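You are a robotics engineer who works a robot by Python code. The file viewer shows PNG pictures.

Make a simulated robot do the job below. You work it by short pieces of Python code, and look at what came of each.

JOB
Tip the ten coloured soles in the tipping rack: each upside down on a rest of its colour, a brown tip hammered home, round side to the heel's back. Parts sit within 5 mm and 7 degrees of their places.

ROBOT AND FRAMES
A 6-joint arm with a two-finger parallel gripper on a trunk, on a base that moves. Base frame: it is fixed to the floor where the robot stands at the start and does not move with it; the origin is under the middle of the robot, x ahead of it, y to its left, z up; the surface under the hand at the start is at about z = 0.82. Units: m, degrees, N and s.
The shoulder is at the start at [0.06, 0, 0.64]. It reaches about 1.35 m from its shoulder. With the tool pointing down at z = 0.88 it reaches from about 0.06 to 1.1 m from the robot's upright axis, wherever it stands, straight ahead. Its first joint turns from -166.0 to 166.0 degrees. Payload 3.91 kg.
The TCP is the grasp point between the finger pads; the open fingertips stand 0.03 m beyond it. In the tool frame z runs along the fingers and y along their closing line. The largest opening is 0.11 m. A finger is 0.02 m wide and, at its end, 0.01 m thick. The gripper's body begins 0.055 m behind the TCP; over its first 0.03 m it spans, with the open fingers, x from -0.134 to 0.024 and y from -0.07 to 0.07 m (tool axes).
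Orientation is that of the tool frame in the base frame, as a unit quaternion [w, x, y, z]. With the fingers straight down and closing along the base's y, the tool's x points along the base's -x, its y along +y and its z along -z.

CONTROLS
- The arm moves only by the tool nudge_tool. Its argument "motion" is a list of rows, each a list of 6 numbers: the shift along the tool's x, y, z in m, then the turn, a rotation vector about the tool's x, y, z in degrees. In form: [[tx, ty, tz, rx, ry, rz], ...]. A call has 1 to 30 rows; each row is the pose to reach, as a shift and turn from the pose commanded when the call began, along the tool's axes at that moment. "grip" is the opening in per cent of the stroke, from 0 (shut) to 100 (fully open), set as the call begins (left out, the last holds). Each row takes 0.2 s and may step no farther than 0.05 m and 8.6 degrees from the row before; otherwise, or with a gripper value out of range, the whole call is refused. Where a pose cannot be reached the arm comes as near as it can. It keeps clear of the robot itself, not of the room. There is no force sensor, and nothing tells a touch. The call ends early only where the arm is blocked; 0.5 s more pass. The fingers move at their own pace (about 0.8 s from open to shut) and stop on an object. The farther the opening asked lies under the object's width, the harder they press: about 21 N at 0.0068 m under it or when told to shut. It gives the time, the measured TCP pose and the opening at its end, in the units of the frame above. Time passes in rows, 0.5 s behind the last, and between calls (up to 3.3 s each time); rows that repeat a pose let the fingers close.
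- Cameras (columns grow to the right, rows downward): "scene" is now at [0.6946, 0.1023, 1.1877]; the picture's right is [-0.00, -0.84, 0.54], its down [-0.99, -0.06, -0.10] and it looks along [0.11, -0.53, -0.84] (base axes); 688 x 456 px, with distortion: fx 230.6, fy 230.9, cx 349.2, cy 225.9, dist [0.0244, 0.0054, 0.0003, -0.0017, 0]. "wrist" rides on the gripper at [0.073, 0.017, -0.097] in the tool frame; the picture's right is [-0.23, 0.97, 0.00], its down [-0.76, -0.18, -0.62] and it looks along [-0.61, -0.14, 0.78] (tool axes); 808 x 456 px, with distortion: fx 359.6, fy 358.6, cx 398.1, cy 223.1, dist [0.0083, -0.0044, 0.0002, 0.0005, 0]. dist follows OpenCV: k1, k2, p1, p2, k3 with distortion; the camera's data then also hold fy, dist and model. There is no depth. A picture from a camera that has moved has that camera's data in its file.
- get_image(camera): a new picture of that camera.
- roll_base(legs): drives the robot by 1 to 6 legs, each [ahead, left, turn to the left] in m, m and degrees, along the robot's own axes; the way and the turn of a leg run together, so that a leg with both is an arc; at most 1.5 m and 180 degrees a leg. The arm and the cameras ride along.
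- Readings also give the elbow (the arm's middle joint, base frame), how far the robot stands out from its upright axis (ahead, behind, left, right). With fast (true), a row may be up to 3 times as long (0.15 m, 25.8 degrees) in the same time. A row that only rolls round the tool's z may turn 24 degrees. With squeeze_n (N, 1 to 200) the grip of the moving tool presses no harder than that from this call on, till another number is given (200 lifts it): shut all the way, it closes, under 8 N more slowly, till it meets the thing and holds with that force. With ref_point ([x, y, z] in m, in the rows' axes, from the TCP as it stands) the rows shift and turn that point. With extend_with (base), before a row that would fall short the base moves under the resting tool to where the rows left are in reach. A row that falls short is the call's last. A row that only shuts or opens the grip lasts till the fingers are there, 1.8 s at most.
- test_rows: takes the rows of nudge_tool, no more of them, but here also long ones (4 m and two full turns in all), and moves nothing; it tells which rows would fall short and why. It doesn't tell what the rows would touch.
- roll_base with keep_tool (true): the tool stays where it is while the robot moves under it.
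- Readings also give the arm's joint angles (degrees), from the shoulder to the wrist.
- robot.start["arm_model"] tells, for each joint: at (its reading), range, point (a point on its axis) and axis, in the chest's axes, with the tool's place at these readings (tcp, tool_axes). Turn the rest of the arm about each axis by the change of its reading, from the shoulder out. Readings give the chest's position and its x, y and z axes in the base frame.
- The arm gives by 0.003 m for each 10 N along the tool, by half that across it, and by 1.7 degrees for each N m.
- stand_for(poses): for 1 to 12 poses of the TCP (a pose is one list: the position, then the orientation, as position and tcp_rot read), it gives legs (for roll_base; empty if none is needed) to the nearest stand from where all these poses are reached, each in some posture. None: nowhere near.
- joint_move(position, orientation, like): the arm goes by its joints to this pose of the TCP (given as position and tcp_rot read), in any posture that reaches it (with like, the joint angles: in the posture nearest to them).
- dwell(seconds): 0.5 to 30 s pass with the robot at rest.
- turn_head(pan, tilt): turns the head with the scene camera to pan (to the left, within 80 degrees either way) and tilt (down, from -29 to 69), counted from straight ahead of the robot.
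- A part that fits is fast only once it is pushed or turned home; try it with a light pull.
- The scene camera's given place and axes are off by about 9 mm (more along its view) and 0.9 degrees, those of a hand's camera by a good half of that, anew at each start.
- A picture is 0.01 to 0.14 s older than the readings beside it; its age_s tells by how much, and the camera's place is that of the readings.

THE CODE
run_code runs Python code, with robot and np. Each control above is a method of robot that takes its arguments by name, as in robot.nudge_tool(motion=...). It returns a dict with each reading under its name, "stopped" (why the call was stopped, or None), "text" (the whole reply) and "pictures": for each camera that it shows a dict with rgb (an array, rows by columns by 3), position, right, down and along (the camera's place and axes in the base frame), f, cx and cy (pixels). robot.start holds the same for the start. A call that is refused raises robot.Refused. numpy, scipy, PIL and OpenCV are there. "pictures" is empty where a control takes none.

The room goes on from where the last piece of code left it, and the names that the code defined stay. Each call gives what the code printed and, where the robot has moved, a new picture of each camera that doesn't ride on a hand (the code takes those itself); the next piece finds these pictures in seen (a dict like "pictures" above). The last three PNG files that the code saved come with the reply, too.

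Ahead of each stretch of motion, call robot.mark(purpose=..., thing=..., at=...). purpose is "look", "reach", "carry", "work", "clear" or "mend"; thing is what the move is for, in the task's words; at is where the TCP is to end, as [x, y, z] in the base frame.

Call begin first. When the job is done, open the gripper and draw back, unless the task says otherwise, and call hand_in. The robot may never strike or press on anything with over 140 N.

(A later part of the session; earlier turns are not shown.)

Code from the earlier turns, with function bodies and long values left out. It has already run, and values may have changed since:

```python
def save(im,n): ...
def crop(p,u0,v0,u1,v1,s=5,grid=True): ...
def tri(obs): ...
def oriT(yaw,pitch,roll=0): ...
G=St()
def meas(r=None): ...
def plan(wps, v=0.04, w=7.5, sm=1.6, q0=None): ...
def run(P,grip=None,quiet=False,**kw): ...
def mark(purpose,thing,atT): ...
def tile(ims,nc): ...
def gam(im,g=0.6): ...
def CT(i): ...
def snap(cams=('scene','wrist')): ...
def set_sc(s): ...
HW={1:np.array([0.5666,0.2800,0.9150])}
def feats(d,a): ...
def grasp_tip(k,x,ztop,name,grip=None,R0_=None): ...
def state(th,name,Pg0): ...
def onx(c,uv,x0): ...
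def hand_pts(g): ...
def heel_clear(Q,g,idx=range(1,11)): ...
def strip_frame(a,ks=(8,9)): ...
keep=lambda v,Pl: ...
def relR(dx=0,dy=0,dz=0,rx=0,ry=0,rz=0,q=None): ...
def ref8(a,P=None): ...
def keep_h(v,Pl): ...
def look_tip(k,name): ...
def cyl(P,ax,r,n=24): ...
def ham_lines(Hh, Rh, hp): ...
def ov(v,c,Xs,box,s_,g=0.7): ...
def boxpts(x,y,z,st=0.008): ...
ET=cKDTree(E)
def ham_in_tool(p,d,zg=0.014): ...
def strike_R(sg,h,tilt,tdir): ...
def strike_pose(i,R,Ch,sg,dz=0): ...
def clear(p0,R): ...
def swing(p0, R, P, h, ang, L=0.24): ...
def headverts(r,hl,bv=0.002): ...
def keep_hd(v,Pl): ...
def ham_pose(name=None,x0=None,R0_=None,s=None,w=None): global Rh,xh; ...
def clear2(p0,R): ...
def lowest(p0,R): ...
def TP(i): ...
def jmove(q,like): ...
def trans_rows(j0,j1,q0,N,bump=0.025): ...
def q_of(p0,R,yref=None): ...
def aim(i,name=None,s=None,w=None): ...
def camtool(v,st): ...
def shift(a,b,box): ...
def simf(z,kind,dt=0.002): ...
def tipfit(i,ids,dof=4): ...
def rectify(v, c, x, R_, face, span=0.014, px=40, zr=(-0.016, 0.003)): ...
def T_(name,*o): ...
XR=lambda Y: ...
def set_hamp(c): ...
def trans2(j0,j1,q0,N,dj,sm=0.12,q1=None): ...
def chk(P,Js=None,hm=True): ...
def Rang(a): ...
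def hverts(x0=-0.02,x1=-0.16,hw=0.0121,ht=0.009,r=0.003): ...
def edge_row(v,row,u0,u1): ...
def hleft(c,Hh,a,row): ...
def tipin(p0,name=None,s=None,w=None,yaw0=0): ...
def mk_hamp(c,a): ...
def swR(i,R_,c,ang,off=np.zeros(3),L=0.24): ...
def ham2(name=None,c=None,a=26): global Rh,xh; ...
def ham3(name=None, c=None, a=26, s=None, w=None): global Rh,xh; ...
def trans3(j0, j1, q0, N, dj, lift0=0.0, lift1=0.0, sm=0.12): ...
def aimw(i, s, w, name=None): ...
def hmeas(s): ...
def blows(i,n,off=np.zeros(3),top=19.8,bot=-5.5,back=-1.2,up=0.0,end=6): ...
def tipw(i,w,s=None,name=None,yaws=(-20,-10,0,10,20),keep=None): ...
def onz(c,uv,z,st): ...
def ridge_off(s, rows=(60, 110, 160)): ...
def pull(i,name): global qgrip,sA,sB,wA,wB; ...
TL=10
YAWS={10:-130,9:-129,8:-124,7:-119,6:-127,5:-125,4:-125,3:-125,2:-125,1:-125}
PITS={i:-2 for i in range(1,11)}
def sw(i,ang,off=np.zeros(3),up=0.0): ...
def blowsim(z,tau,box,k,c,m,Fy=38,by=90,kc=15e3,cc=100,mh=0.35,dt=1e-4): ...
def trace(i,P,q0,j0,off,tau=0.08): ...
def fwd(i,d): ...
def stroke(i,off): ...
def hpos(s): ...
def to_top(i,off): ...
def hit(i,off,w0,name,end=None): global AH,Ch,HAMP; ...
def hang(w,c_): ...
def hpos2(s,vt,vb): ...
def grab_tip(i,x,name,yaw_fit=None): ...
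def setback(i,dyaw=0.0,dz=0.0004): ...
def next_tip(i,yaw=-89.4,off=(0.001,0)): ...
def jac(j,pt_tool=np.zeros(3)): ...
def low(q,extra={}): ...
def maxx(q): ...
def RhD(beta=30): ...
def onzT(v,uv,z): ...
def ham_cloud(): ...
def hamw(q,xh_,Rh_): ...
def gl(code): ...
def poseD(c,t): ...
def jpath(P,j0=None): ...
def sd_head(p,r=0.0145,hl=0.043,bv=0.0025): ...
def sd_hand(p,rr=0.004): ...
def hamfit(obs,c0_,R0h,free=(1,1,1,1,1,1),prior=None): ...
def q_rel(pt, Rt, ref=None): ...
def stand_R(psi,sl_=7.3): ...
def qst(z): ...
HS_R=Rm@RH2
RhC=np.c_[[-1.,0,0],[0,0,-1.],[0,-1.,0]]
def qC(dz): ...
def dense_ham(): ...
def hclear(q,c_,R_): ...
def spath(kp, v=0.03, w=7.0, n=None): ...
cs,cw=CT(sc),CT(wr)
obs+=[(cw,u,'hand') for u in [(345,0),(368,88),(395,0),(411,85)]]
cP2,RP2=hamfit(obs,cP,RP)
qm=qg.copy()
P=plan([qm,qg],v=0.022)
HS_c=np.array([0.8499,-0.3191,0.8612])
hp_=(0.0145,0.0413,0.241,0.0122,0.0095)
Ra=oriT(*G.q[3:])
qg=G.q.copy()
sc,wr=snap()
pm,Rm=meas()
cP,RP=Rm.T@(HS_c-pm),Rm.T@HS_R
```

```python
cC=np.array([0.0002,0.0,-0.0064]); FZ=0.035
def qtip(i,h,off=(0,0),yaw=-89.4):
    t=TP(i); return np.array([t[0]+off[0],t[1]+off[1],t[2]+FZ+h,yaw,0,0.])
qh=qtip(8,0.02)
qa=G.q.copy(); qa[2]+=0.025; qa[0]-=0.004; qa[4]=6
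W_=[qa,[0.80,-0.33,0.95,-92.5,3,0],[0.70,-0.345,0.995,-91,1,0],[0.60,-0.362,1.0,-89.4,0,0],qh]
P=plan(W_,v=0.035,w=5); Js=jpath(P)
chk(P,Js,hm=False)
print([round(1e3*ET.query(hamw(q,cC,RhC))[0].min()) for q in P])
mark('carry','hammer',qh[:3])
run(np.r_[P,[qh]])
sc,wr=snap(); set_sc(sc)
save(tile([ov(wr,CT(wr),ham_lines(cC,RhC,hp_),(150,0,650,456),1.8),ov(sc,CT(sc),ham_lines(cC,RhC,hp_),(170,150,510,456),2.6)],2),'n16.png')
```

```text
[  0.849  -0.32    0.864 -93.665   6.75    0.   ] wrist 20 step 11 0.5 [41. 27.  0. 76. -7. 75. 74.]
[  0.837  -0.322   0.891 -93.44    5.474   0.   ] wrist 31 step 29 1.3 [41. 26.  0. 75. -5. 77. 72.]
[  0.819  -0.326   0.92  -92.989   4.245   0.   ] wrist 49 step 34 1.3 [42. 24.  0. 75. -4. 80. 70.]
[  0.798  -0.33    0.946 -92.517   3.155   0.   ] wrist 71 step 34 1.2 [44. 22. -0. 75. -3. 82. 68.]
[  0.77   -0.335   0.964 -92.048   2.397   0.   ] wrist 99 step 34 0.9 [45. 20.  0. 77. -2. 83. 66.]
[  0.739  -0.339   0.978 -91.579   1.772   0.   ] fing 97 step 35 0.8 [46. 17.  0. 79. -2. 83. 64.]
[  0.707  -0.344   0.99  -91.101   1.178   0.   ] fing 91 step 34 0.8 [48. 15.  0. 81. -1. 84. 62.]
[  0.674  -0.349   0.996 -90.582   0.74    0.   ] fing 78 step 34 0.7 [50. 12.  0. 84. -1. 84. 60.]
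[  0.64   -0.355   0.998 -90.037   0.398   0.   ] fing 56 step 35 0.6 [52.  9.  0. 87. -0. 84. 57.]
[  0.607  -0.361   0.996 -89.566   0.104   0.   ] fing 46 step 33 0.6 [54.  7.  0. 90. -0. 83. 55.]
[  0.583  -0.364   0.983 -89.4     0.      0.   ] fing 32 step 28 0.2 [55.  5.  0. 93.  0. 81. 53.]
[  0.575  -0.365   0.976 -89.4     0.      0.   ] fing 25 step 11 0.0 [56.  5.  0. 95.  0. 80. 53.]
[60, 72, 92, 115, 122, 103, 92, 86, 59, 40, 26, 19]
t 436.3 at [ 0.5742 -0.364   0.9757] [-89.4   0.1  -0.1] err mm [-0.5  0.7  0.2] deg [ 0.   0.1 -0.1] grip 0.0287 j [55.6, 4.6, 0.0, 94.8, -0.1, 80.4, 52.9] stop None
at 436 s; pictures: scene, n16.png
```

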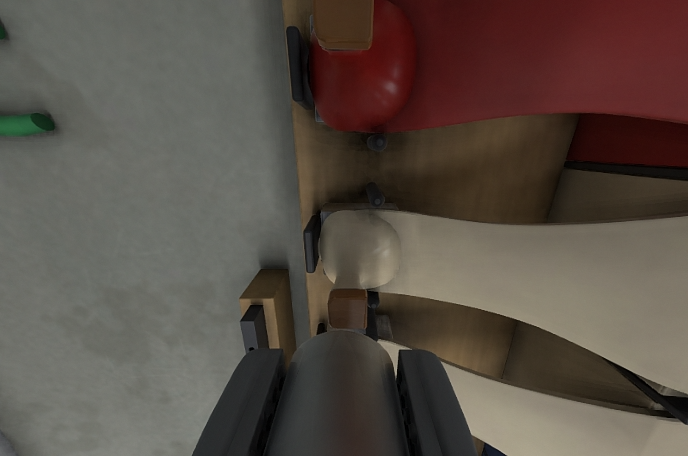

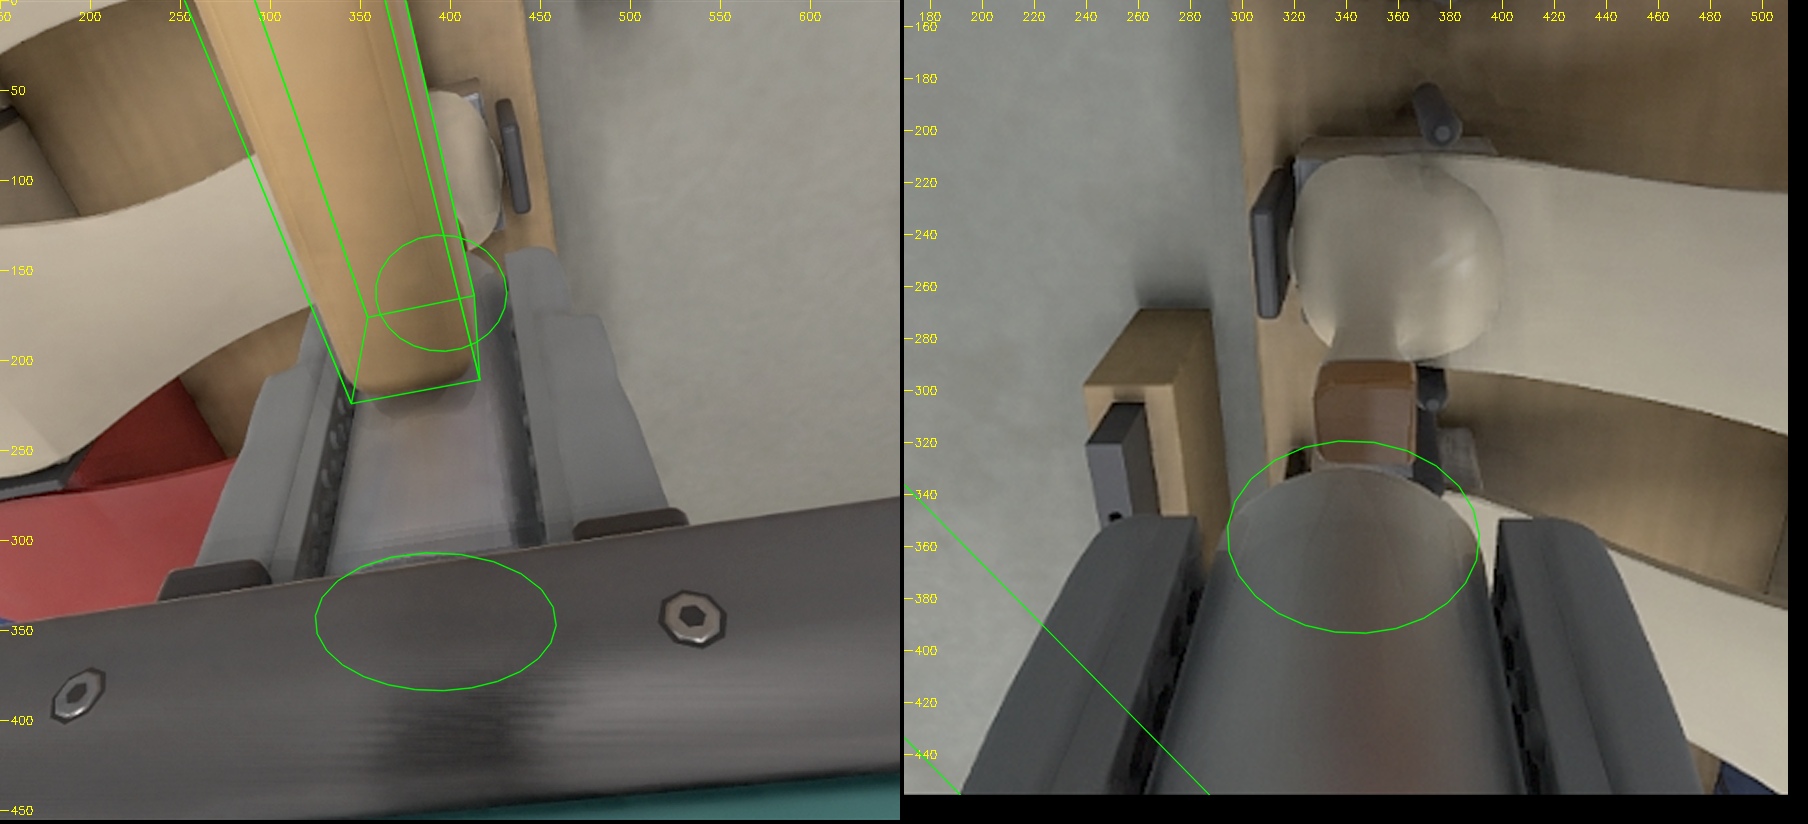

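```python
mark('work','brown tip',qtip(8,0)[:3])
ref_sc=sc
def look(nm,extra=None):
    global sc,wr
    sc,wr=snap(); set_sc(sc)
    ims=[gam(crop(sc,240,170,470,400,3.6),0.7),gam(crop(wr,290,20,540,270,3.3),0.7)]
    save(tile(ims,2),nm)
run([qtip(8,0.008),qtip(8,0.0),qtip(8,-0.005),qtip(8,-0.010),qtip(8,-0.010)])
look('n17.png')
```

```text
t 437.4 at [ 0.5733 -0.3642  0.9543] [-89.4  -0.    0. ] err mm [-1.4  0.5  8.8] deg [ 0. -0.  0.] grip 0.0287 j [55.7, 4.9, 0.0, 96.9, 0.1, 78.1, 52.8] stop None
at 438 s; pictures: scene, n17.png
```

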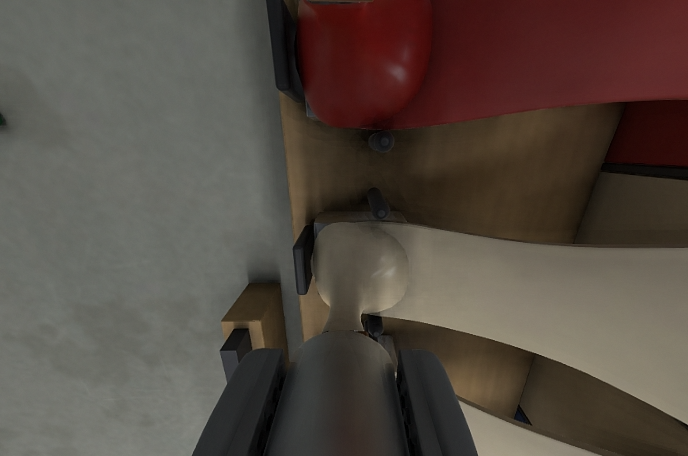

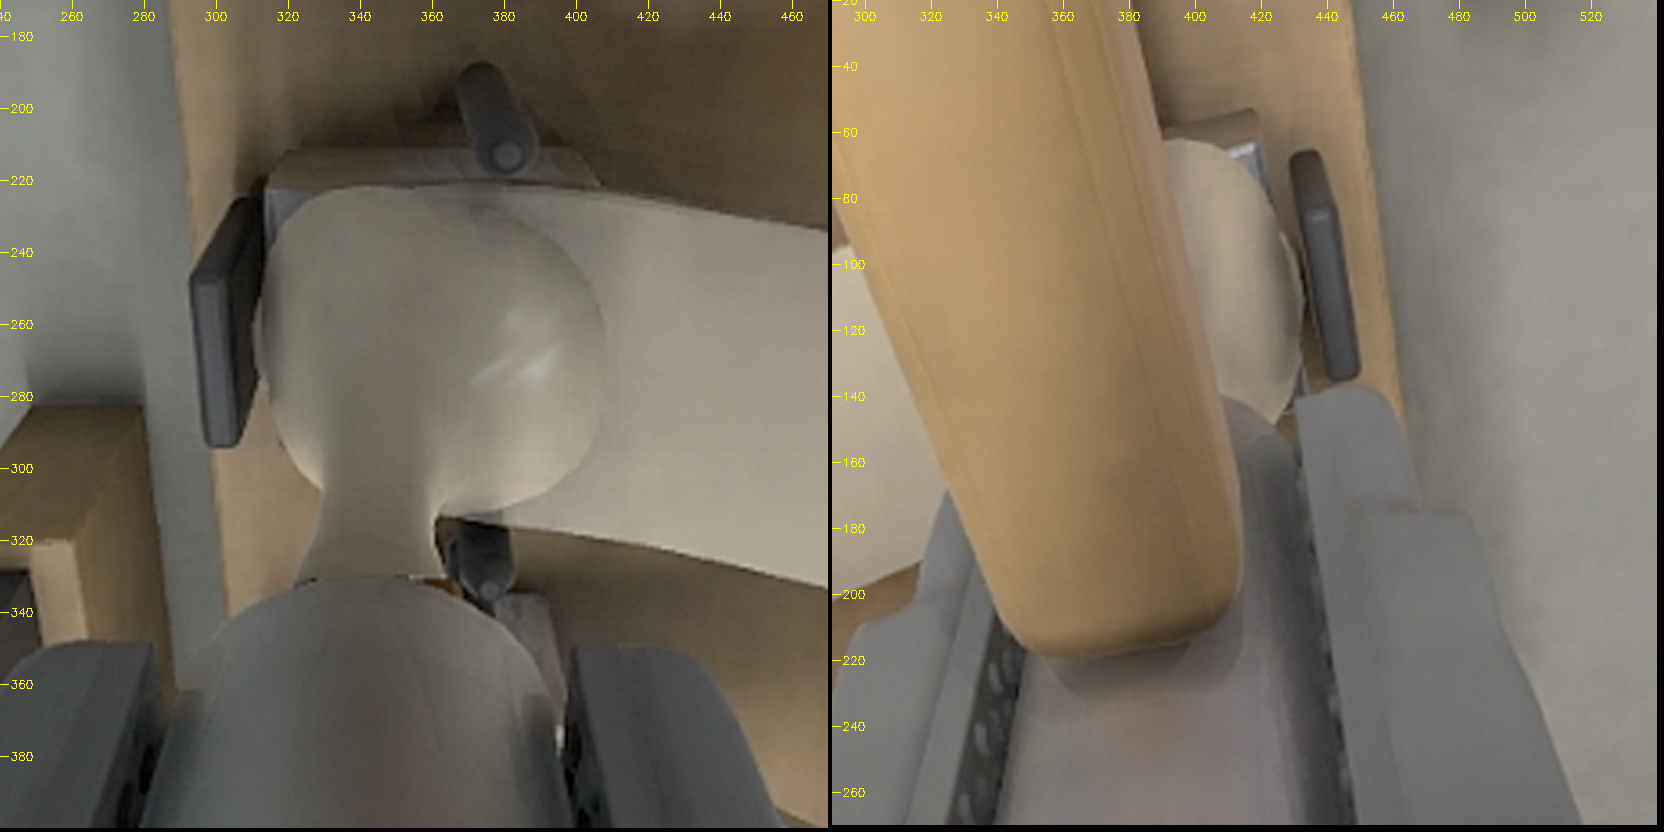

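```python
run([qtip(8,-0.015),qtip(8,-0.020),qtip(8,-0.020)])
look('n18.png')
```

```text
t 438.4 at [ 0.5741 -0.3625  0.9487] [-89.4   0.2   0. ] err mm [-0.6  2.2 13.2] deg [0.  0.2 0. ] grip 0.0287 j [55.6, 5.0, 0.0, 97.3, 0.1, 77.6, 52.8] stop None
at 438 s; pictures: scene, n18.png
```

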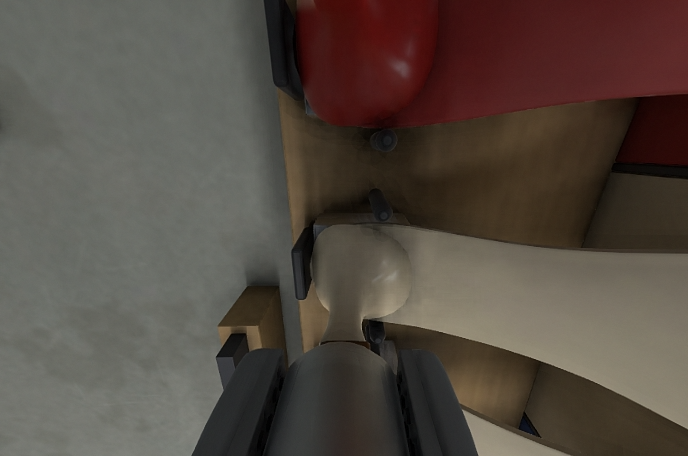

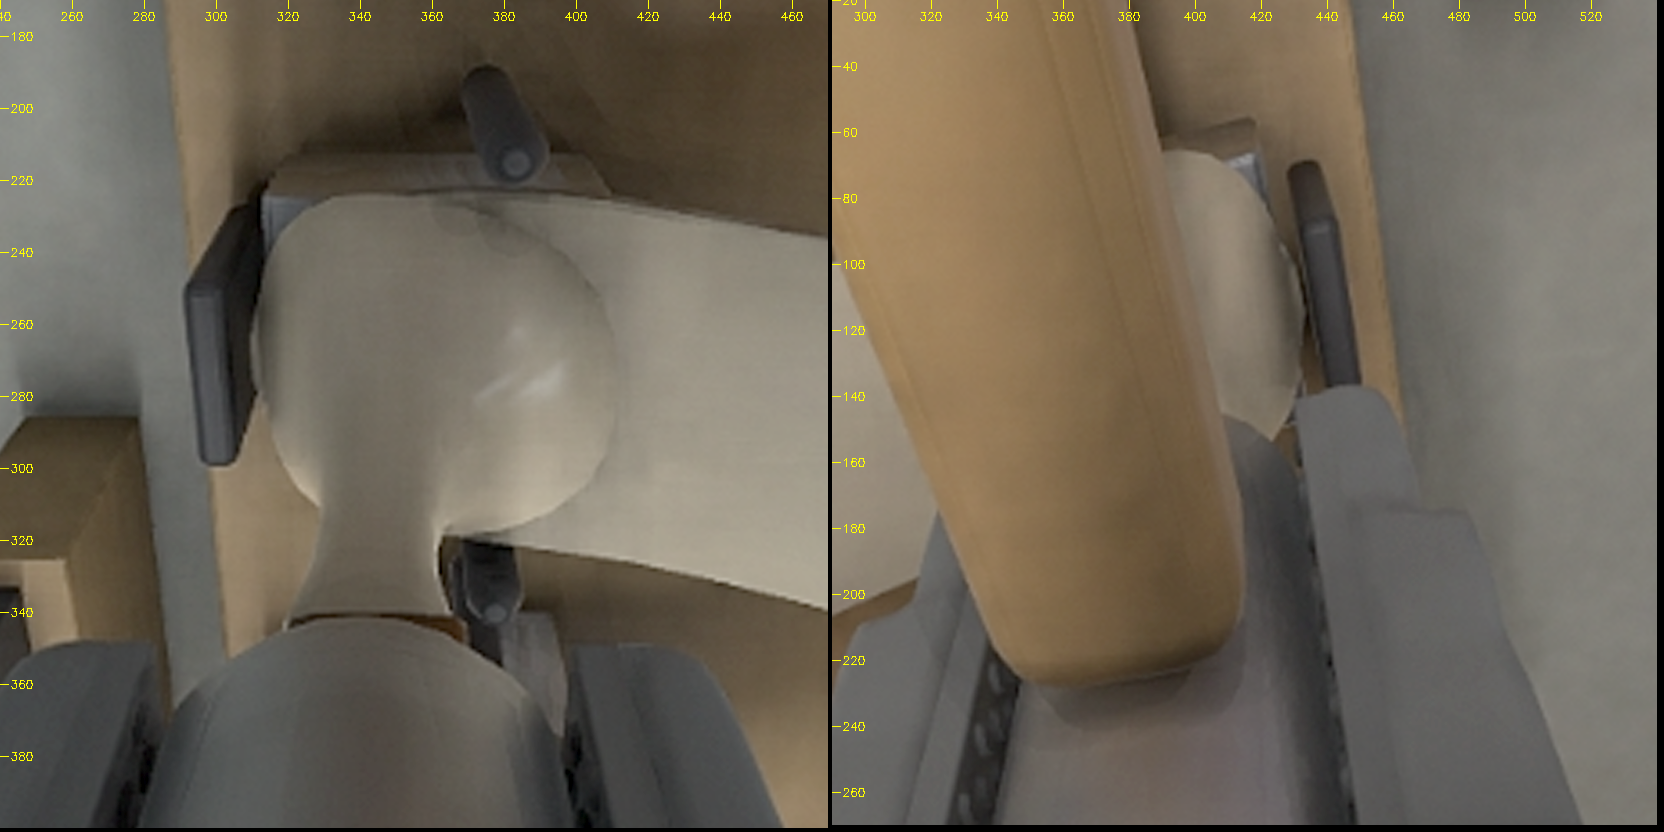

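```python
o_=(0.0,-0.001)
run([qtip(8,-0.026,o_),qtip(8,-0.031,o_),qtip(8,-0.031,o_)])
look('n19.png')
```

```text
t 439.2 at [ 0.5743 -0.3629  0.9483] [-89.4   0.    0.3] err mm [-0.4  2.8 23.8] deg [0.  0.  0.3] grip 0.0287 j [55.7, 5.1, 0.0, 97.3, 0.2, 77.3, 52.7] stop None
at 439 s; pictures: scene, n19.png
```

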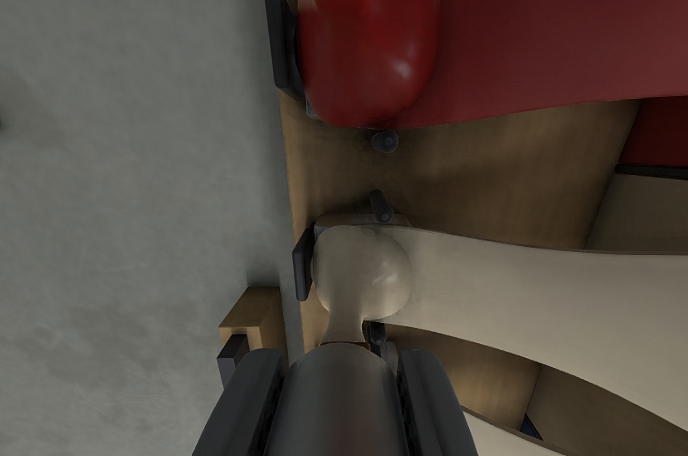

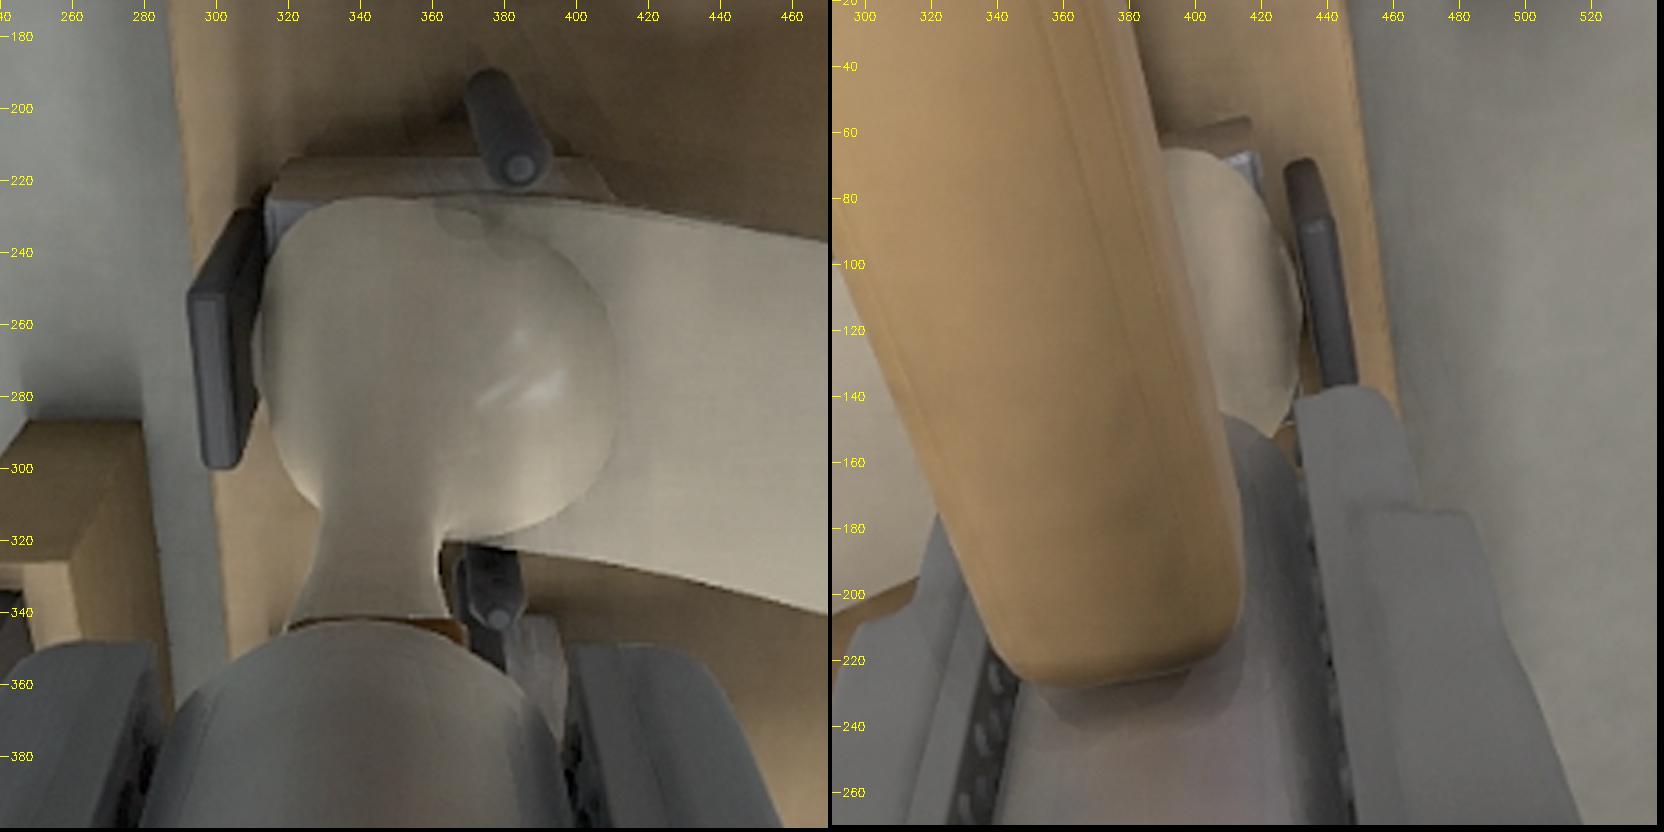

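```python
mark('clear','brown tip',qtip(8,0.02)[:3])
run([qtip(8,-0.015,(0,-0.0005)),qtip(8,0.002),qtip(8,0.02),qtip(8,0.02)])
sc,wr=snap(); set_sc(sc)
save(tile([gam(crop(ref_sc,305,200,405,345,6),0.6),gam(crop(sc,305,200,405,345,6),0.6)],2),'n20.png')
```

```text
t 440.3 at [ 0.5734 -0.3646  0.9752] [-89.4  -0.3  -0.2] err mm [-1.3  0.1 -0.3] deg [ 0.  -0.3 -0.2] grip 0.0287 j [55.7, 4.5, 0.0, 94.9, 0.1, 80.6, 52.7] stop None
at 440 s; pictures: scene, n20.png
```

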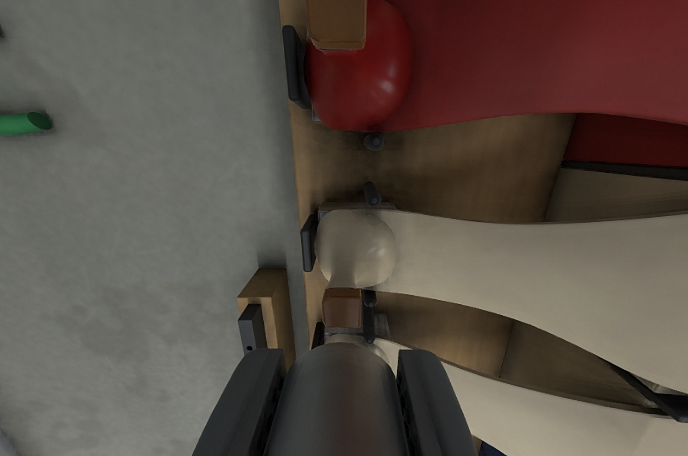

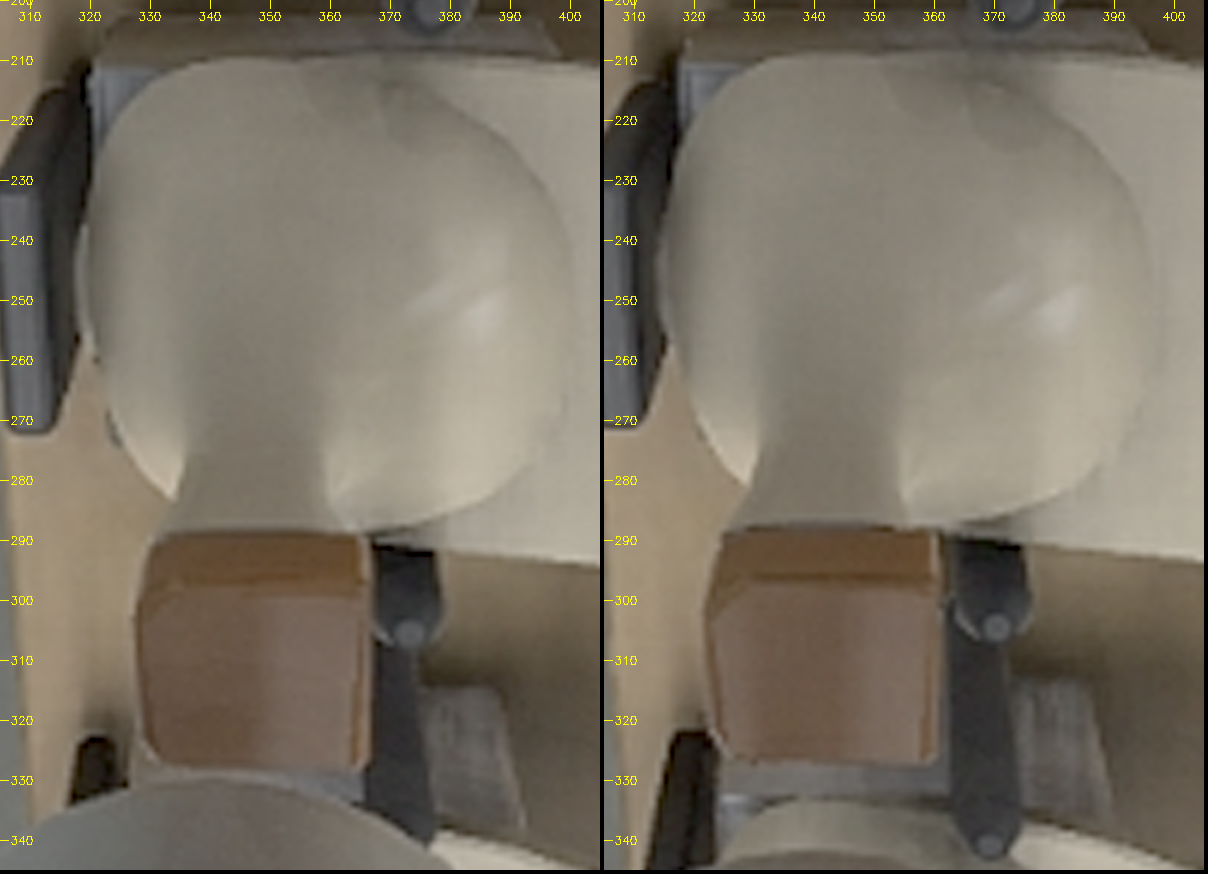

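```python
FZ=0.0278
mark('work','brown tip',qtip(7,0)[:3])
qh=qtip(7,0.02,(0.0005,-0.0005))
P=plan([qh],v=0.035)
run(np.r_[P,[qh]])
sc,wr=snap(); set_sc(sc); ref7=sc
o_=(0.0005,-0.001)
run([qtip(7,0.003,o_),qtip(7,-0.015,o_),qtip(7,-0.029,o_),qtip(7,-0.029,o_)])
look('n21.png')
```

```text
t 441.7 at [ 0.5718 -0.274   0.9676] [-89.6  -0.1  -0.2] err mm [-1.7 -1.  -0.7] deg [-0.2 -0.1 -0.2] grip 0.0287 j [48.6, -0.3, 0.0, 101.1, 0.1, 79.2, 59.8] stop None
t 442.6 at [ 0.5718 -0.2724  0.9474] [-89.4   0.5   0.7] err mm [-1.7  1.1 28.1] deg [0.  0.5 0.7] grip 0.0288 j [48.5, 0.0, 0.0, 103.1, 0.0, 76.0, 60.0] stop None
at 443 s; pictures: scene, n21.png
```

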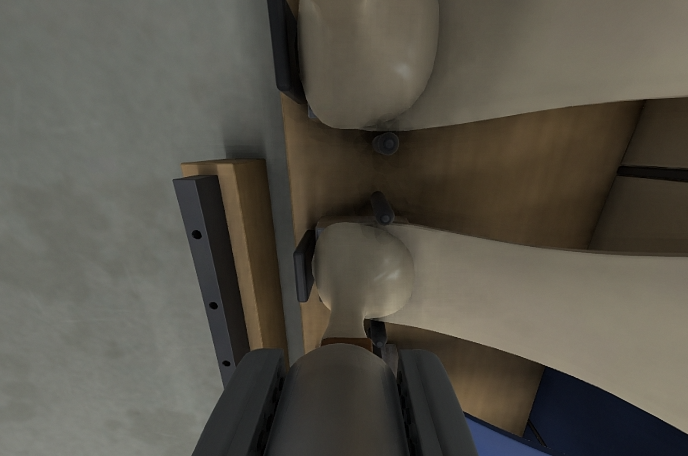

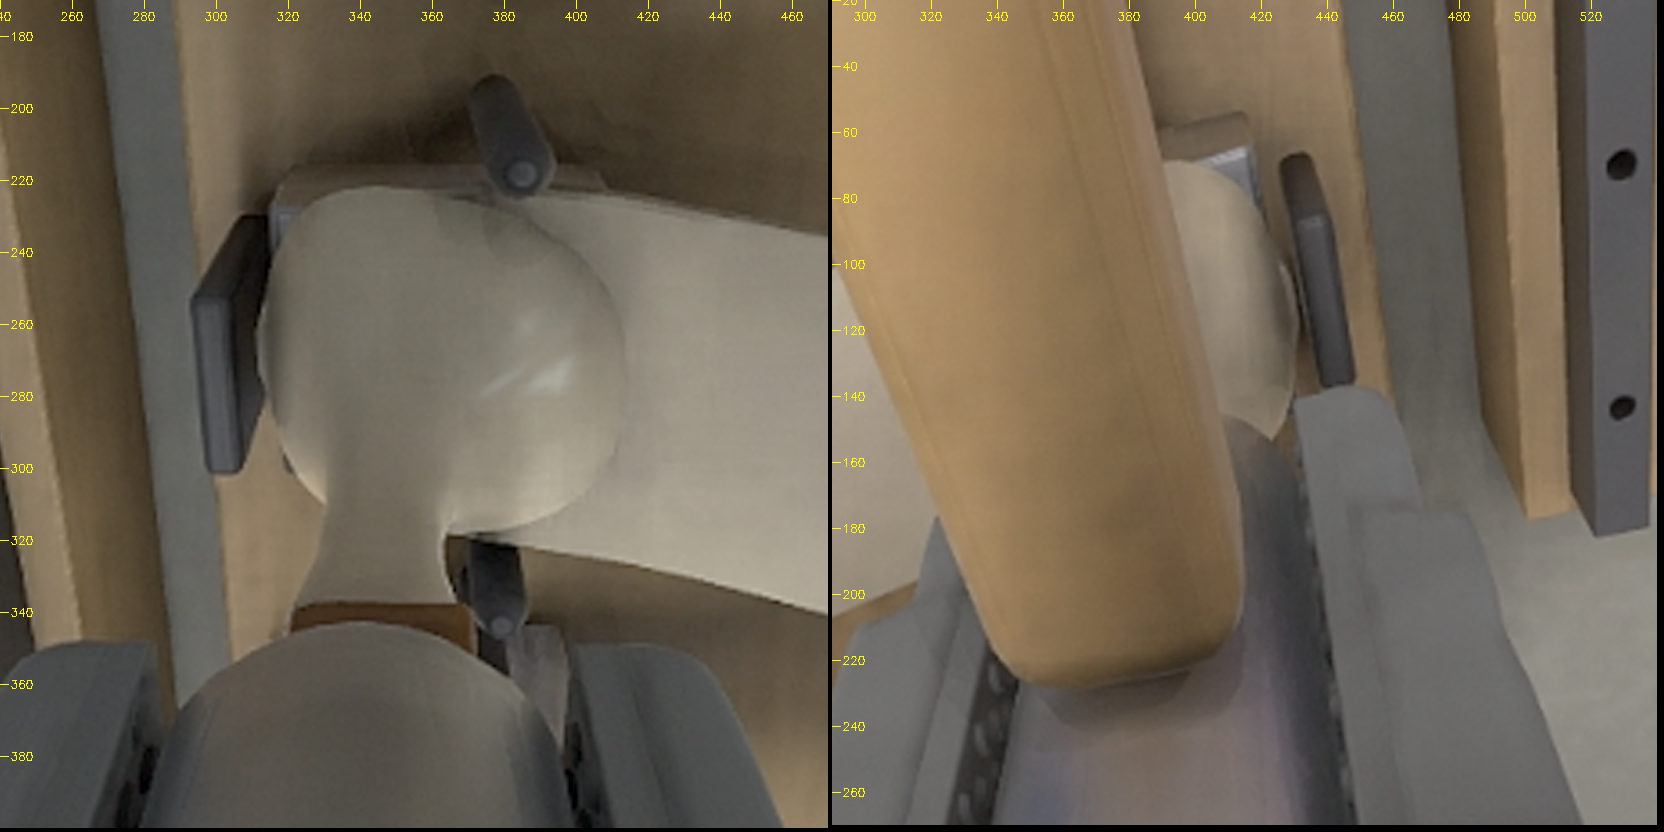

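```python
SP_=np.array([0.76,-0.31])
qst_=np.array([SP_[0],SP_[1],0.851,-90,7.3,0])
mark('carry','hammer',qst_[:3])
P1=np.array([qtip(7,-0.012,(0.0005,-0.0005)),qtip(7,0.006)])
W_=[[0.59,-0.277,0.985,-89.4,0,0],[0.68,-0.295,0.975,-89.7,2,0],[0.75,-0.308,0.92,-90,6,0],[0.76,-0.31,0.865,-90,7.3,0]]
P2_=plan(W_,v=0.035,w=5,q0=P1[-1])
qa=qst_.copy(); qa[2]+=0.005
P=np.r_[P1,P2_,[qa,qst_,qst_]]
cC=np.array([0.0002,0,-0.0135])
print([round(1e3*ET.query(hamw(q,cC,RhC))[0].min()) for q in P]); print([min(clear(q[:3],oriT(*q[3:])).values()).round(3) for q in P])
run(P)
look('n22.png')
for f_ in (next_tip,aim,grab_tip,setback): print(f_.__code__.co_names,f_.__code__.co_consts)
```

```text
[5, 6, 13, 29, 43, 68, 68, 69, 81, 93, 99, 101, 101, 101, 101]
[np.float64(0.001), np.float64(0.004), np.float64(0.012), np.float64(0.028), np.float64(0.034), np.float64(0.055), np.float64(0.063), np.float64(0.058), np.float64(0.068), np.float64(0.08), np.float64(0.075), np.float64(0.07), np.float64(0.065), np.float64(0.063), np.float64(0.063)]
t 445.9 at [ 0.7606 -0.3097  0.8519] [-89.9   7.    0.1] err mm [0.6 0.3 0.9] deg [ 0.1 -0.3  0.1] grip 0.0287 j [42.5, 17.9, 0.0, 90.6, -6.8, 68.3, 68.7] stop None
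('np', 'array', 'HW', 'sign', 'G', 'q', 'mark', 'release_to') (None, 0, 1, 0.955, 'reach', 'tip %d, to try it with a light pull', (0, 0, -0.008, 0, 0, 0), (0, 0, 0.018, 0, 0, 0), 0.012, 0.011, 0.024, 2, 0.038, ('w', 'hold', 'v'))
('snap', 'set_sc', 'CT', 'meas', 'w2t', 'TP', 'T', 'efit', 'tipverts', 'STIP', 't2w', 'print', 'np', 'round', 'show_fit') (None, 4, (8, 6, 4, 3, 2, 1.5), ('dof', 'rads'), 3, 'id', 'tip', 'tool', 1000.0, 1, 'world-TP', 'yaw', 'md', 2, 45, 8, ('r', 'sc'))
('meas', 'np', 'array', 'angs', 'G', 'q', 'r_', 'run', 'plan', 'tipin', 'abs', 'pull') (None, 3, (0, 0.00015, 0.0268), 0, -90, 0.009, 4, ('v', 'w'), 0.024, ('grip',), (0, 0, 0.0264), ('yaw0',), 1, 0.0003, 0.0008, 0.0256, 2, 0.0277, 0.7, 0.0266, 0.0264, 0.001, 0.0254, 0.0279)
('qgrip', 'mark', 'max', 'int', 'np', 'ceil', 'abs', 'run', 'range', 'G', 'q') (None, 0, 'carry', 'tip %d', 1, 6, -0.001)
at 446 s; pictures: scene, n22.png
```

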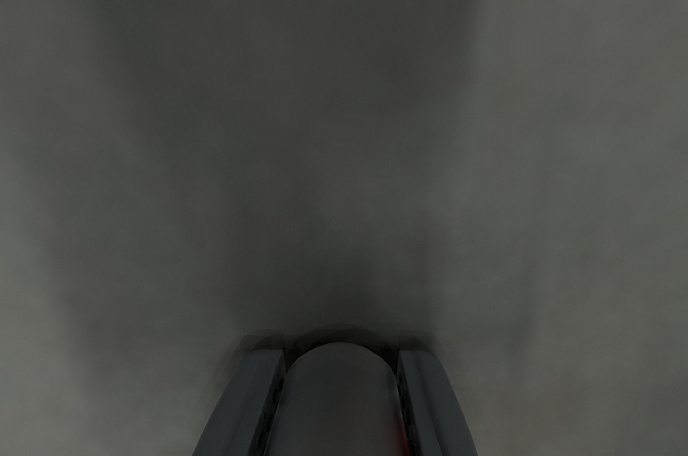

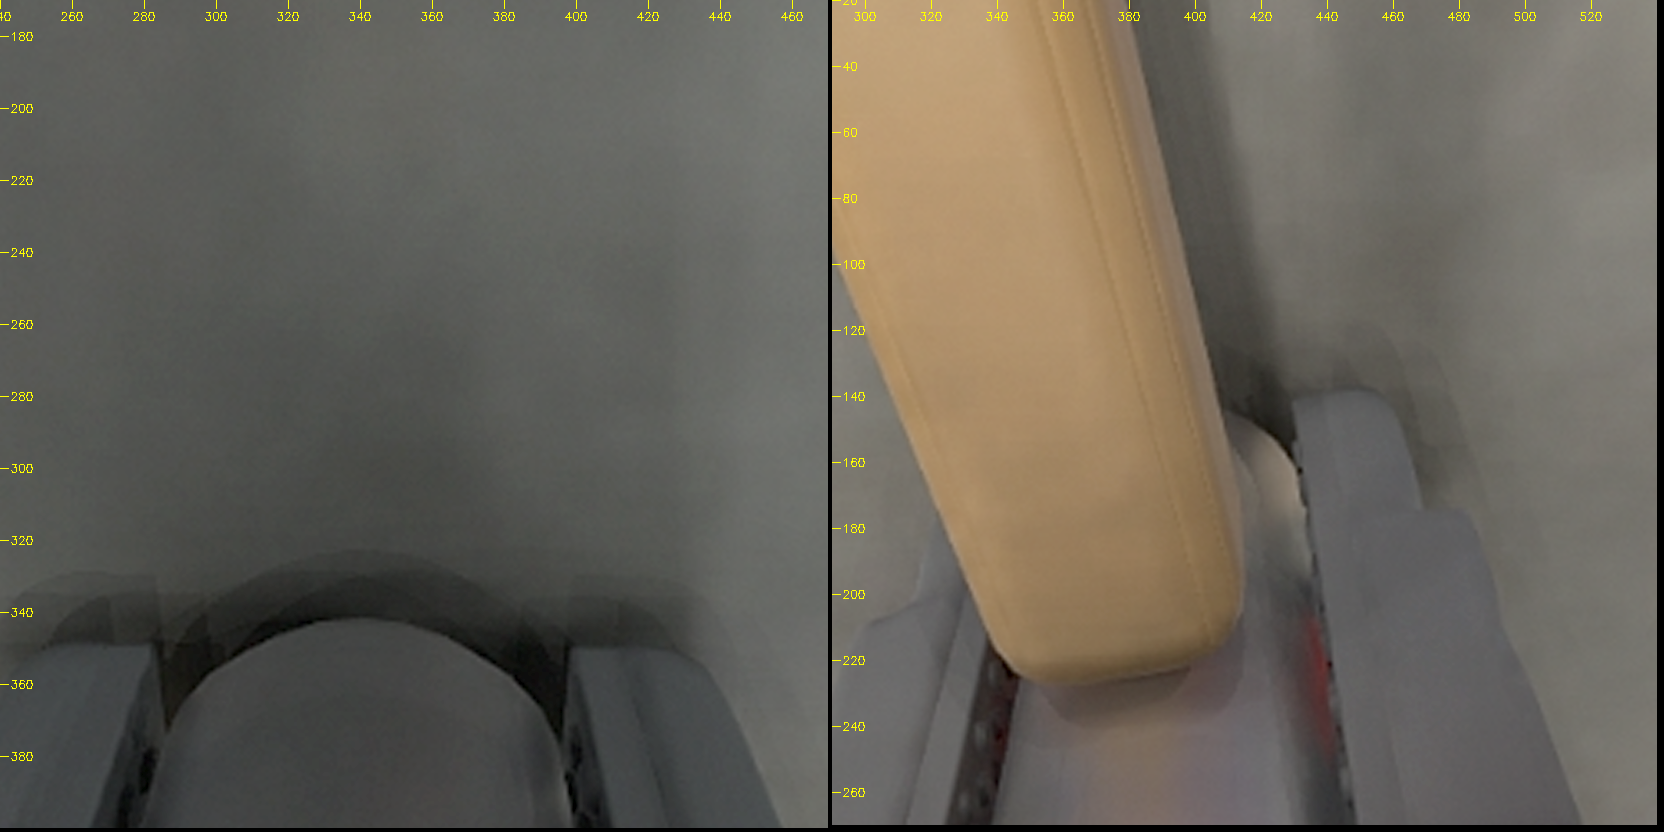

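```python
mark('clear','hammer',G.q[:3]+[0,0.012,0.1])
qa=G.q.copy(); qa[2]-=0.0013
run([qa,qa],grip=0.042)
sc,wr=snap(); set_sc(sc)
pm,Rm=meas()
HS_c=pm+Rm@np.array([0.0002,0,-0.0105]); HS_R=Rm@RhC
save(tile([ov(wr,CT(wr),ham_lines(np.array([0.0002,0,-0.0105]),RhC,hp_),(150,0,650,456),1.8),ov(sc,CT(sc),ham_lines(np.array([0.0002,0,-0.0105]),RhC,hp_),(170,200,510,456),2.6)],2),'n23.png')
print(HS_c)
```

```text
t 446.5 at [ 0.7594 -0.3099  0.8515] [-89.9   6.9   0. ] err mm [-0.6  0.1  1.8] deg [ 0.1 -0.4  0. ] grip 0.0417 j [42.5, 18.1, 0.0, 90.6, -6.8, 68.3, 68.7] stop None
[ 0.7593 -0.3084  0.8619]
at 447 s; pictures: scene, n23.png
```

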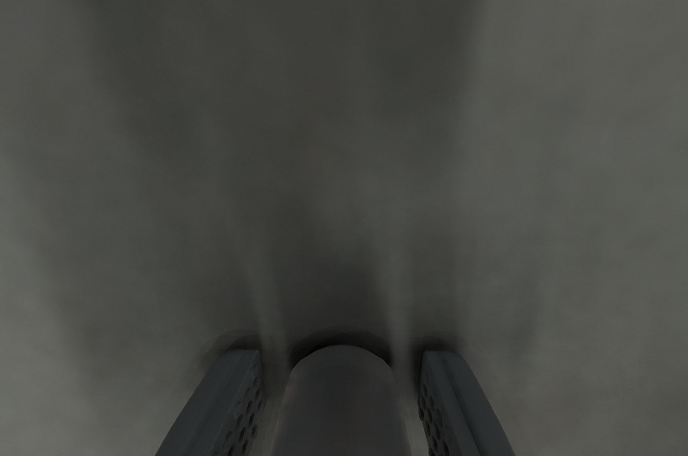

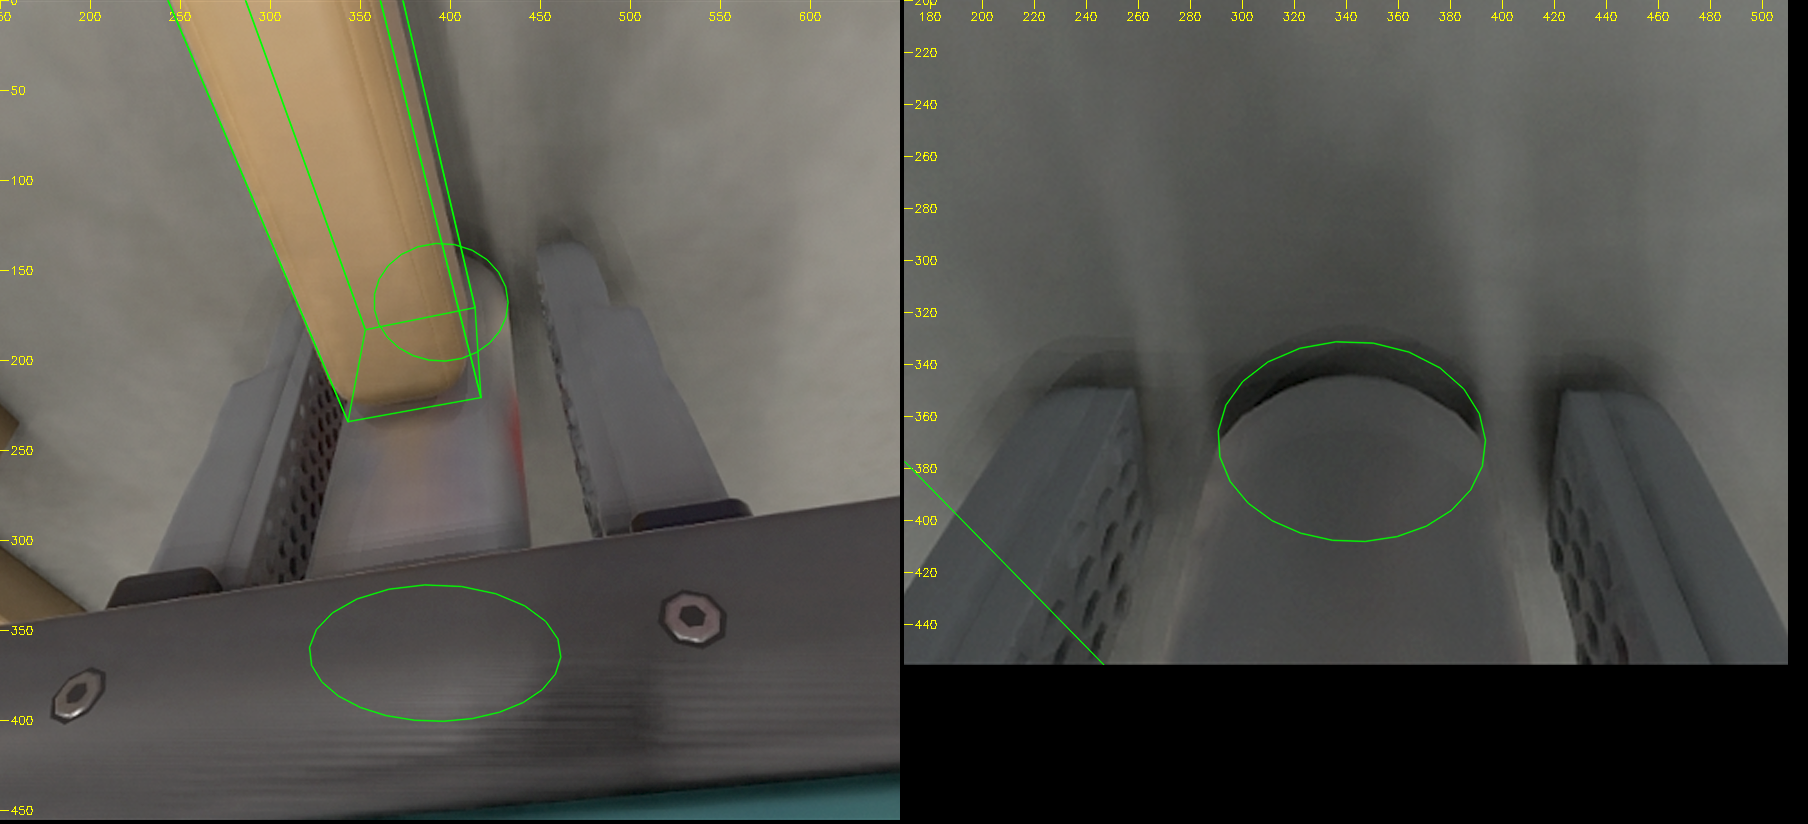

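```python
Ra=oriT(*G.q[3:]); q0_=G.q.copy()
def back(d,dy=0):
    q=q0_.copy(); q[:3]+=-Ra[:,2]*d+Ra[:,1]*dy; return q
qh=np.array([HW[7][0]+0.001,HW[7][1],0.957,-89.4,0,0])
mark('reach','tip 7, to try it with a light pull',qh[:3]-[0,0,0.01])
W_=[back(0.05,-0.0007),back(0.105,-0.0012),[0.73,-0.292,0.975,-89.8,5,0],[0.60,-0.275,0.978,-89.4,0.5,0],qh]
P=plan(W_,v=0.035,w=5,sm=1.0)
for q in P: print(np.round(q,3),min(hclear(q,HS_c,HS_R).items(),key=lambda t:t[1]),round(1e3*min(clear(q[:3],oriT(*q[3:])).values())))
```

```text
[  0.76   -0.308   0.866 -90.      7.3     0.   ] ('fing', 1) 70
[  0.759  -0.304   0.9   -90.      7.3     0.   ] ('fing', 1) 86
[  0.759  -0.299   0.934 -90.      7.3     0.   ] ('fing', 1) 90
[  0.748  -0.295   0.962 -89.922   6.403   0.   ] ('fing', 28) 93
[  0.718  -0.29    0.975 -89.765   4.613   0.   ] ('fing', 41) 82
[  0.685  -0.286   0.976 -89.66    3.426   0.   ] ('fing', 53) 70
[  0.651  -0.282   0.977 -89.556   2.257   0.   ] ('fing', 79) 49
[  0.617  -0.277   0.978 -89.452   1.089   0.   ] ('fing', 110) 28
[  0.587  -0.274   0.967 -89.4     0.249   0.   ] ('fing', 135) 17
[  0.574  -0.272   0.957 -89.4     0.      0.   ] ('fing', 146) 6
at 447 s; pictures: none, as the robot has not moved
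```

```python
run(np.r_[P,[qh]])
out=aim(7,'n24.png')
x7=out[2]
```

```text
t 449.1 at [ 0.5738 -0.2733  0.9571] [-89.4  -0.    0. ] err mm [-0.2 -0.8  0.1] deg [ 0. -0.  0.] grip 0.0418 j [48.6, 0.0, 0.0, 102.0, 0.1, 77.9, 59.8] stop None
451 tip 7 tool [-1.1 -1.3 36.7] world-TP [-0.5 -1.9 -0.1] yaw 1.4 md 0.18
at 449 s; pictures: scene, n24.png
```

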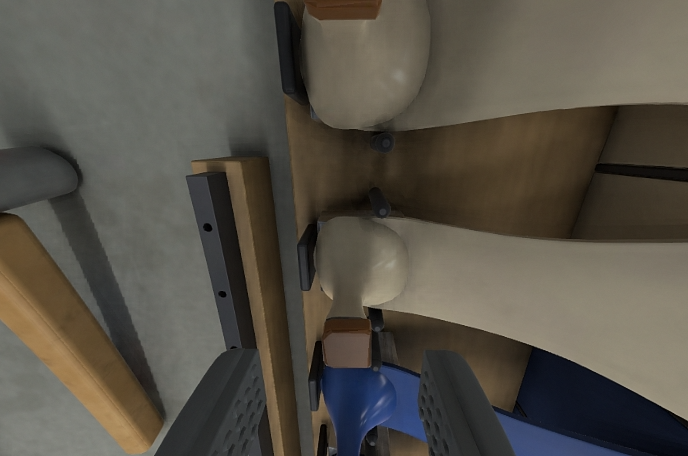

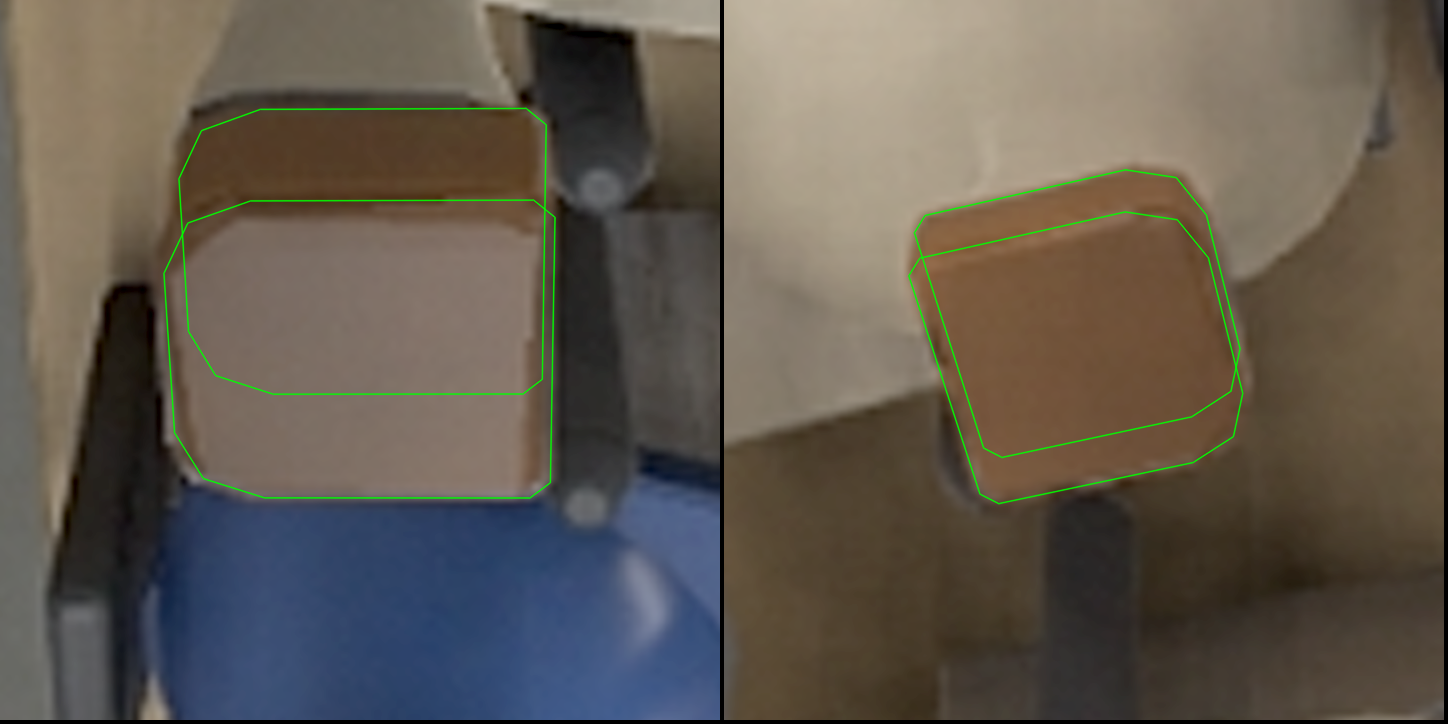

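```python
_=grab_tip(7,x7,'n25.png')
```

```text
t 450.1 at [ 0.5725 -0.273   0.9476] [-88.7  -0.2  -0. ] err mm [-0.2  0.6  0.5] deg [-0.1 -0.2 -0. ] grip 0.024 j [48.7, -0.1, 0.0, 103.0, 0.1, 77.0, 59.1] stop None
453 tip tool [-0.85  1.23 27.21] yaw 1.2 md 0.26
t 450.7 at [ 0.5716 -0.2734  0.9469] [-88.8  -0.1  -0.1] err mm [-1.6  0.2  0.2] deg [-0.2 -0.1 -0.1] grip 0.024 j [48.7, 0.0, 0.0, 102.9, 0.1, 76.9, 59.2] stop None
455 tip tool [-0.36  0.13 26.84] yaw 0.9 md 0.27
t 451.3 at [ 0.5718 -0.2729  0.9465] [-88.8  -0.1  -0.1] err mm [-1.5  0.7 -0.2] deg [-0.2 -0.1 -0.1] grip 0.0139 j [48.6, 0.1, 0.0, 103.0, 0.0, 77.0, 59.3] stop None
t 452.0 at [ 0.5715 -0.2728  0.9499] [-88.8  -0.1  -0.1] err mm [-1.8  0.8  0.2] deg [-0.2 -0.1 -0.1] grip 0.0139 j [48.6, 0.0, 0.0, 102.7, 0.1, 77.3, 59.2] stop None
at 452 s; pictures: scene, n25.png.png, n25.pngw.png
```

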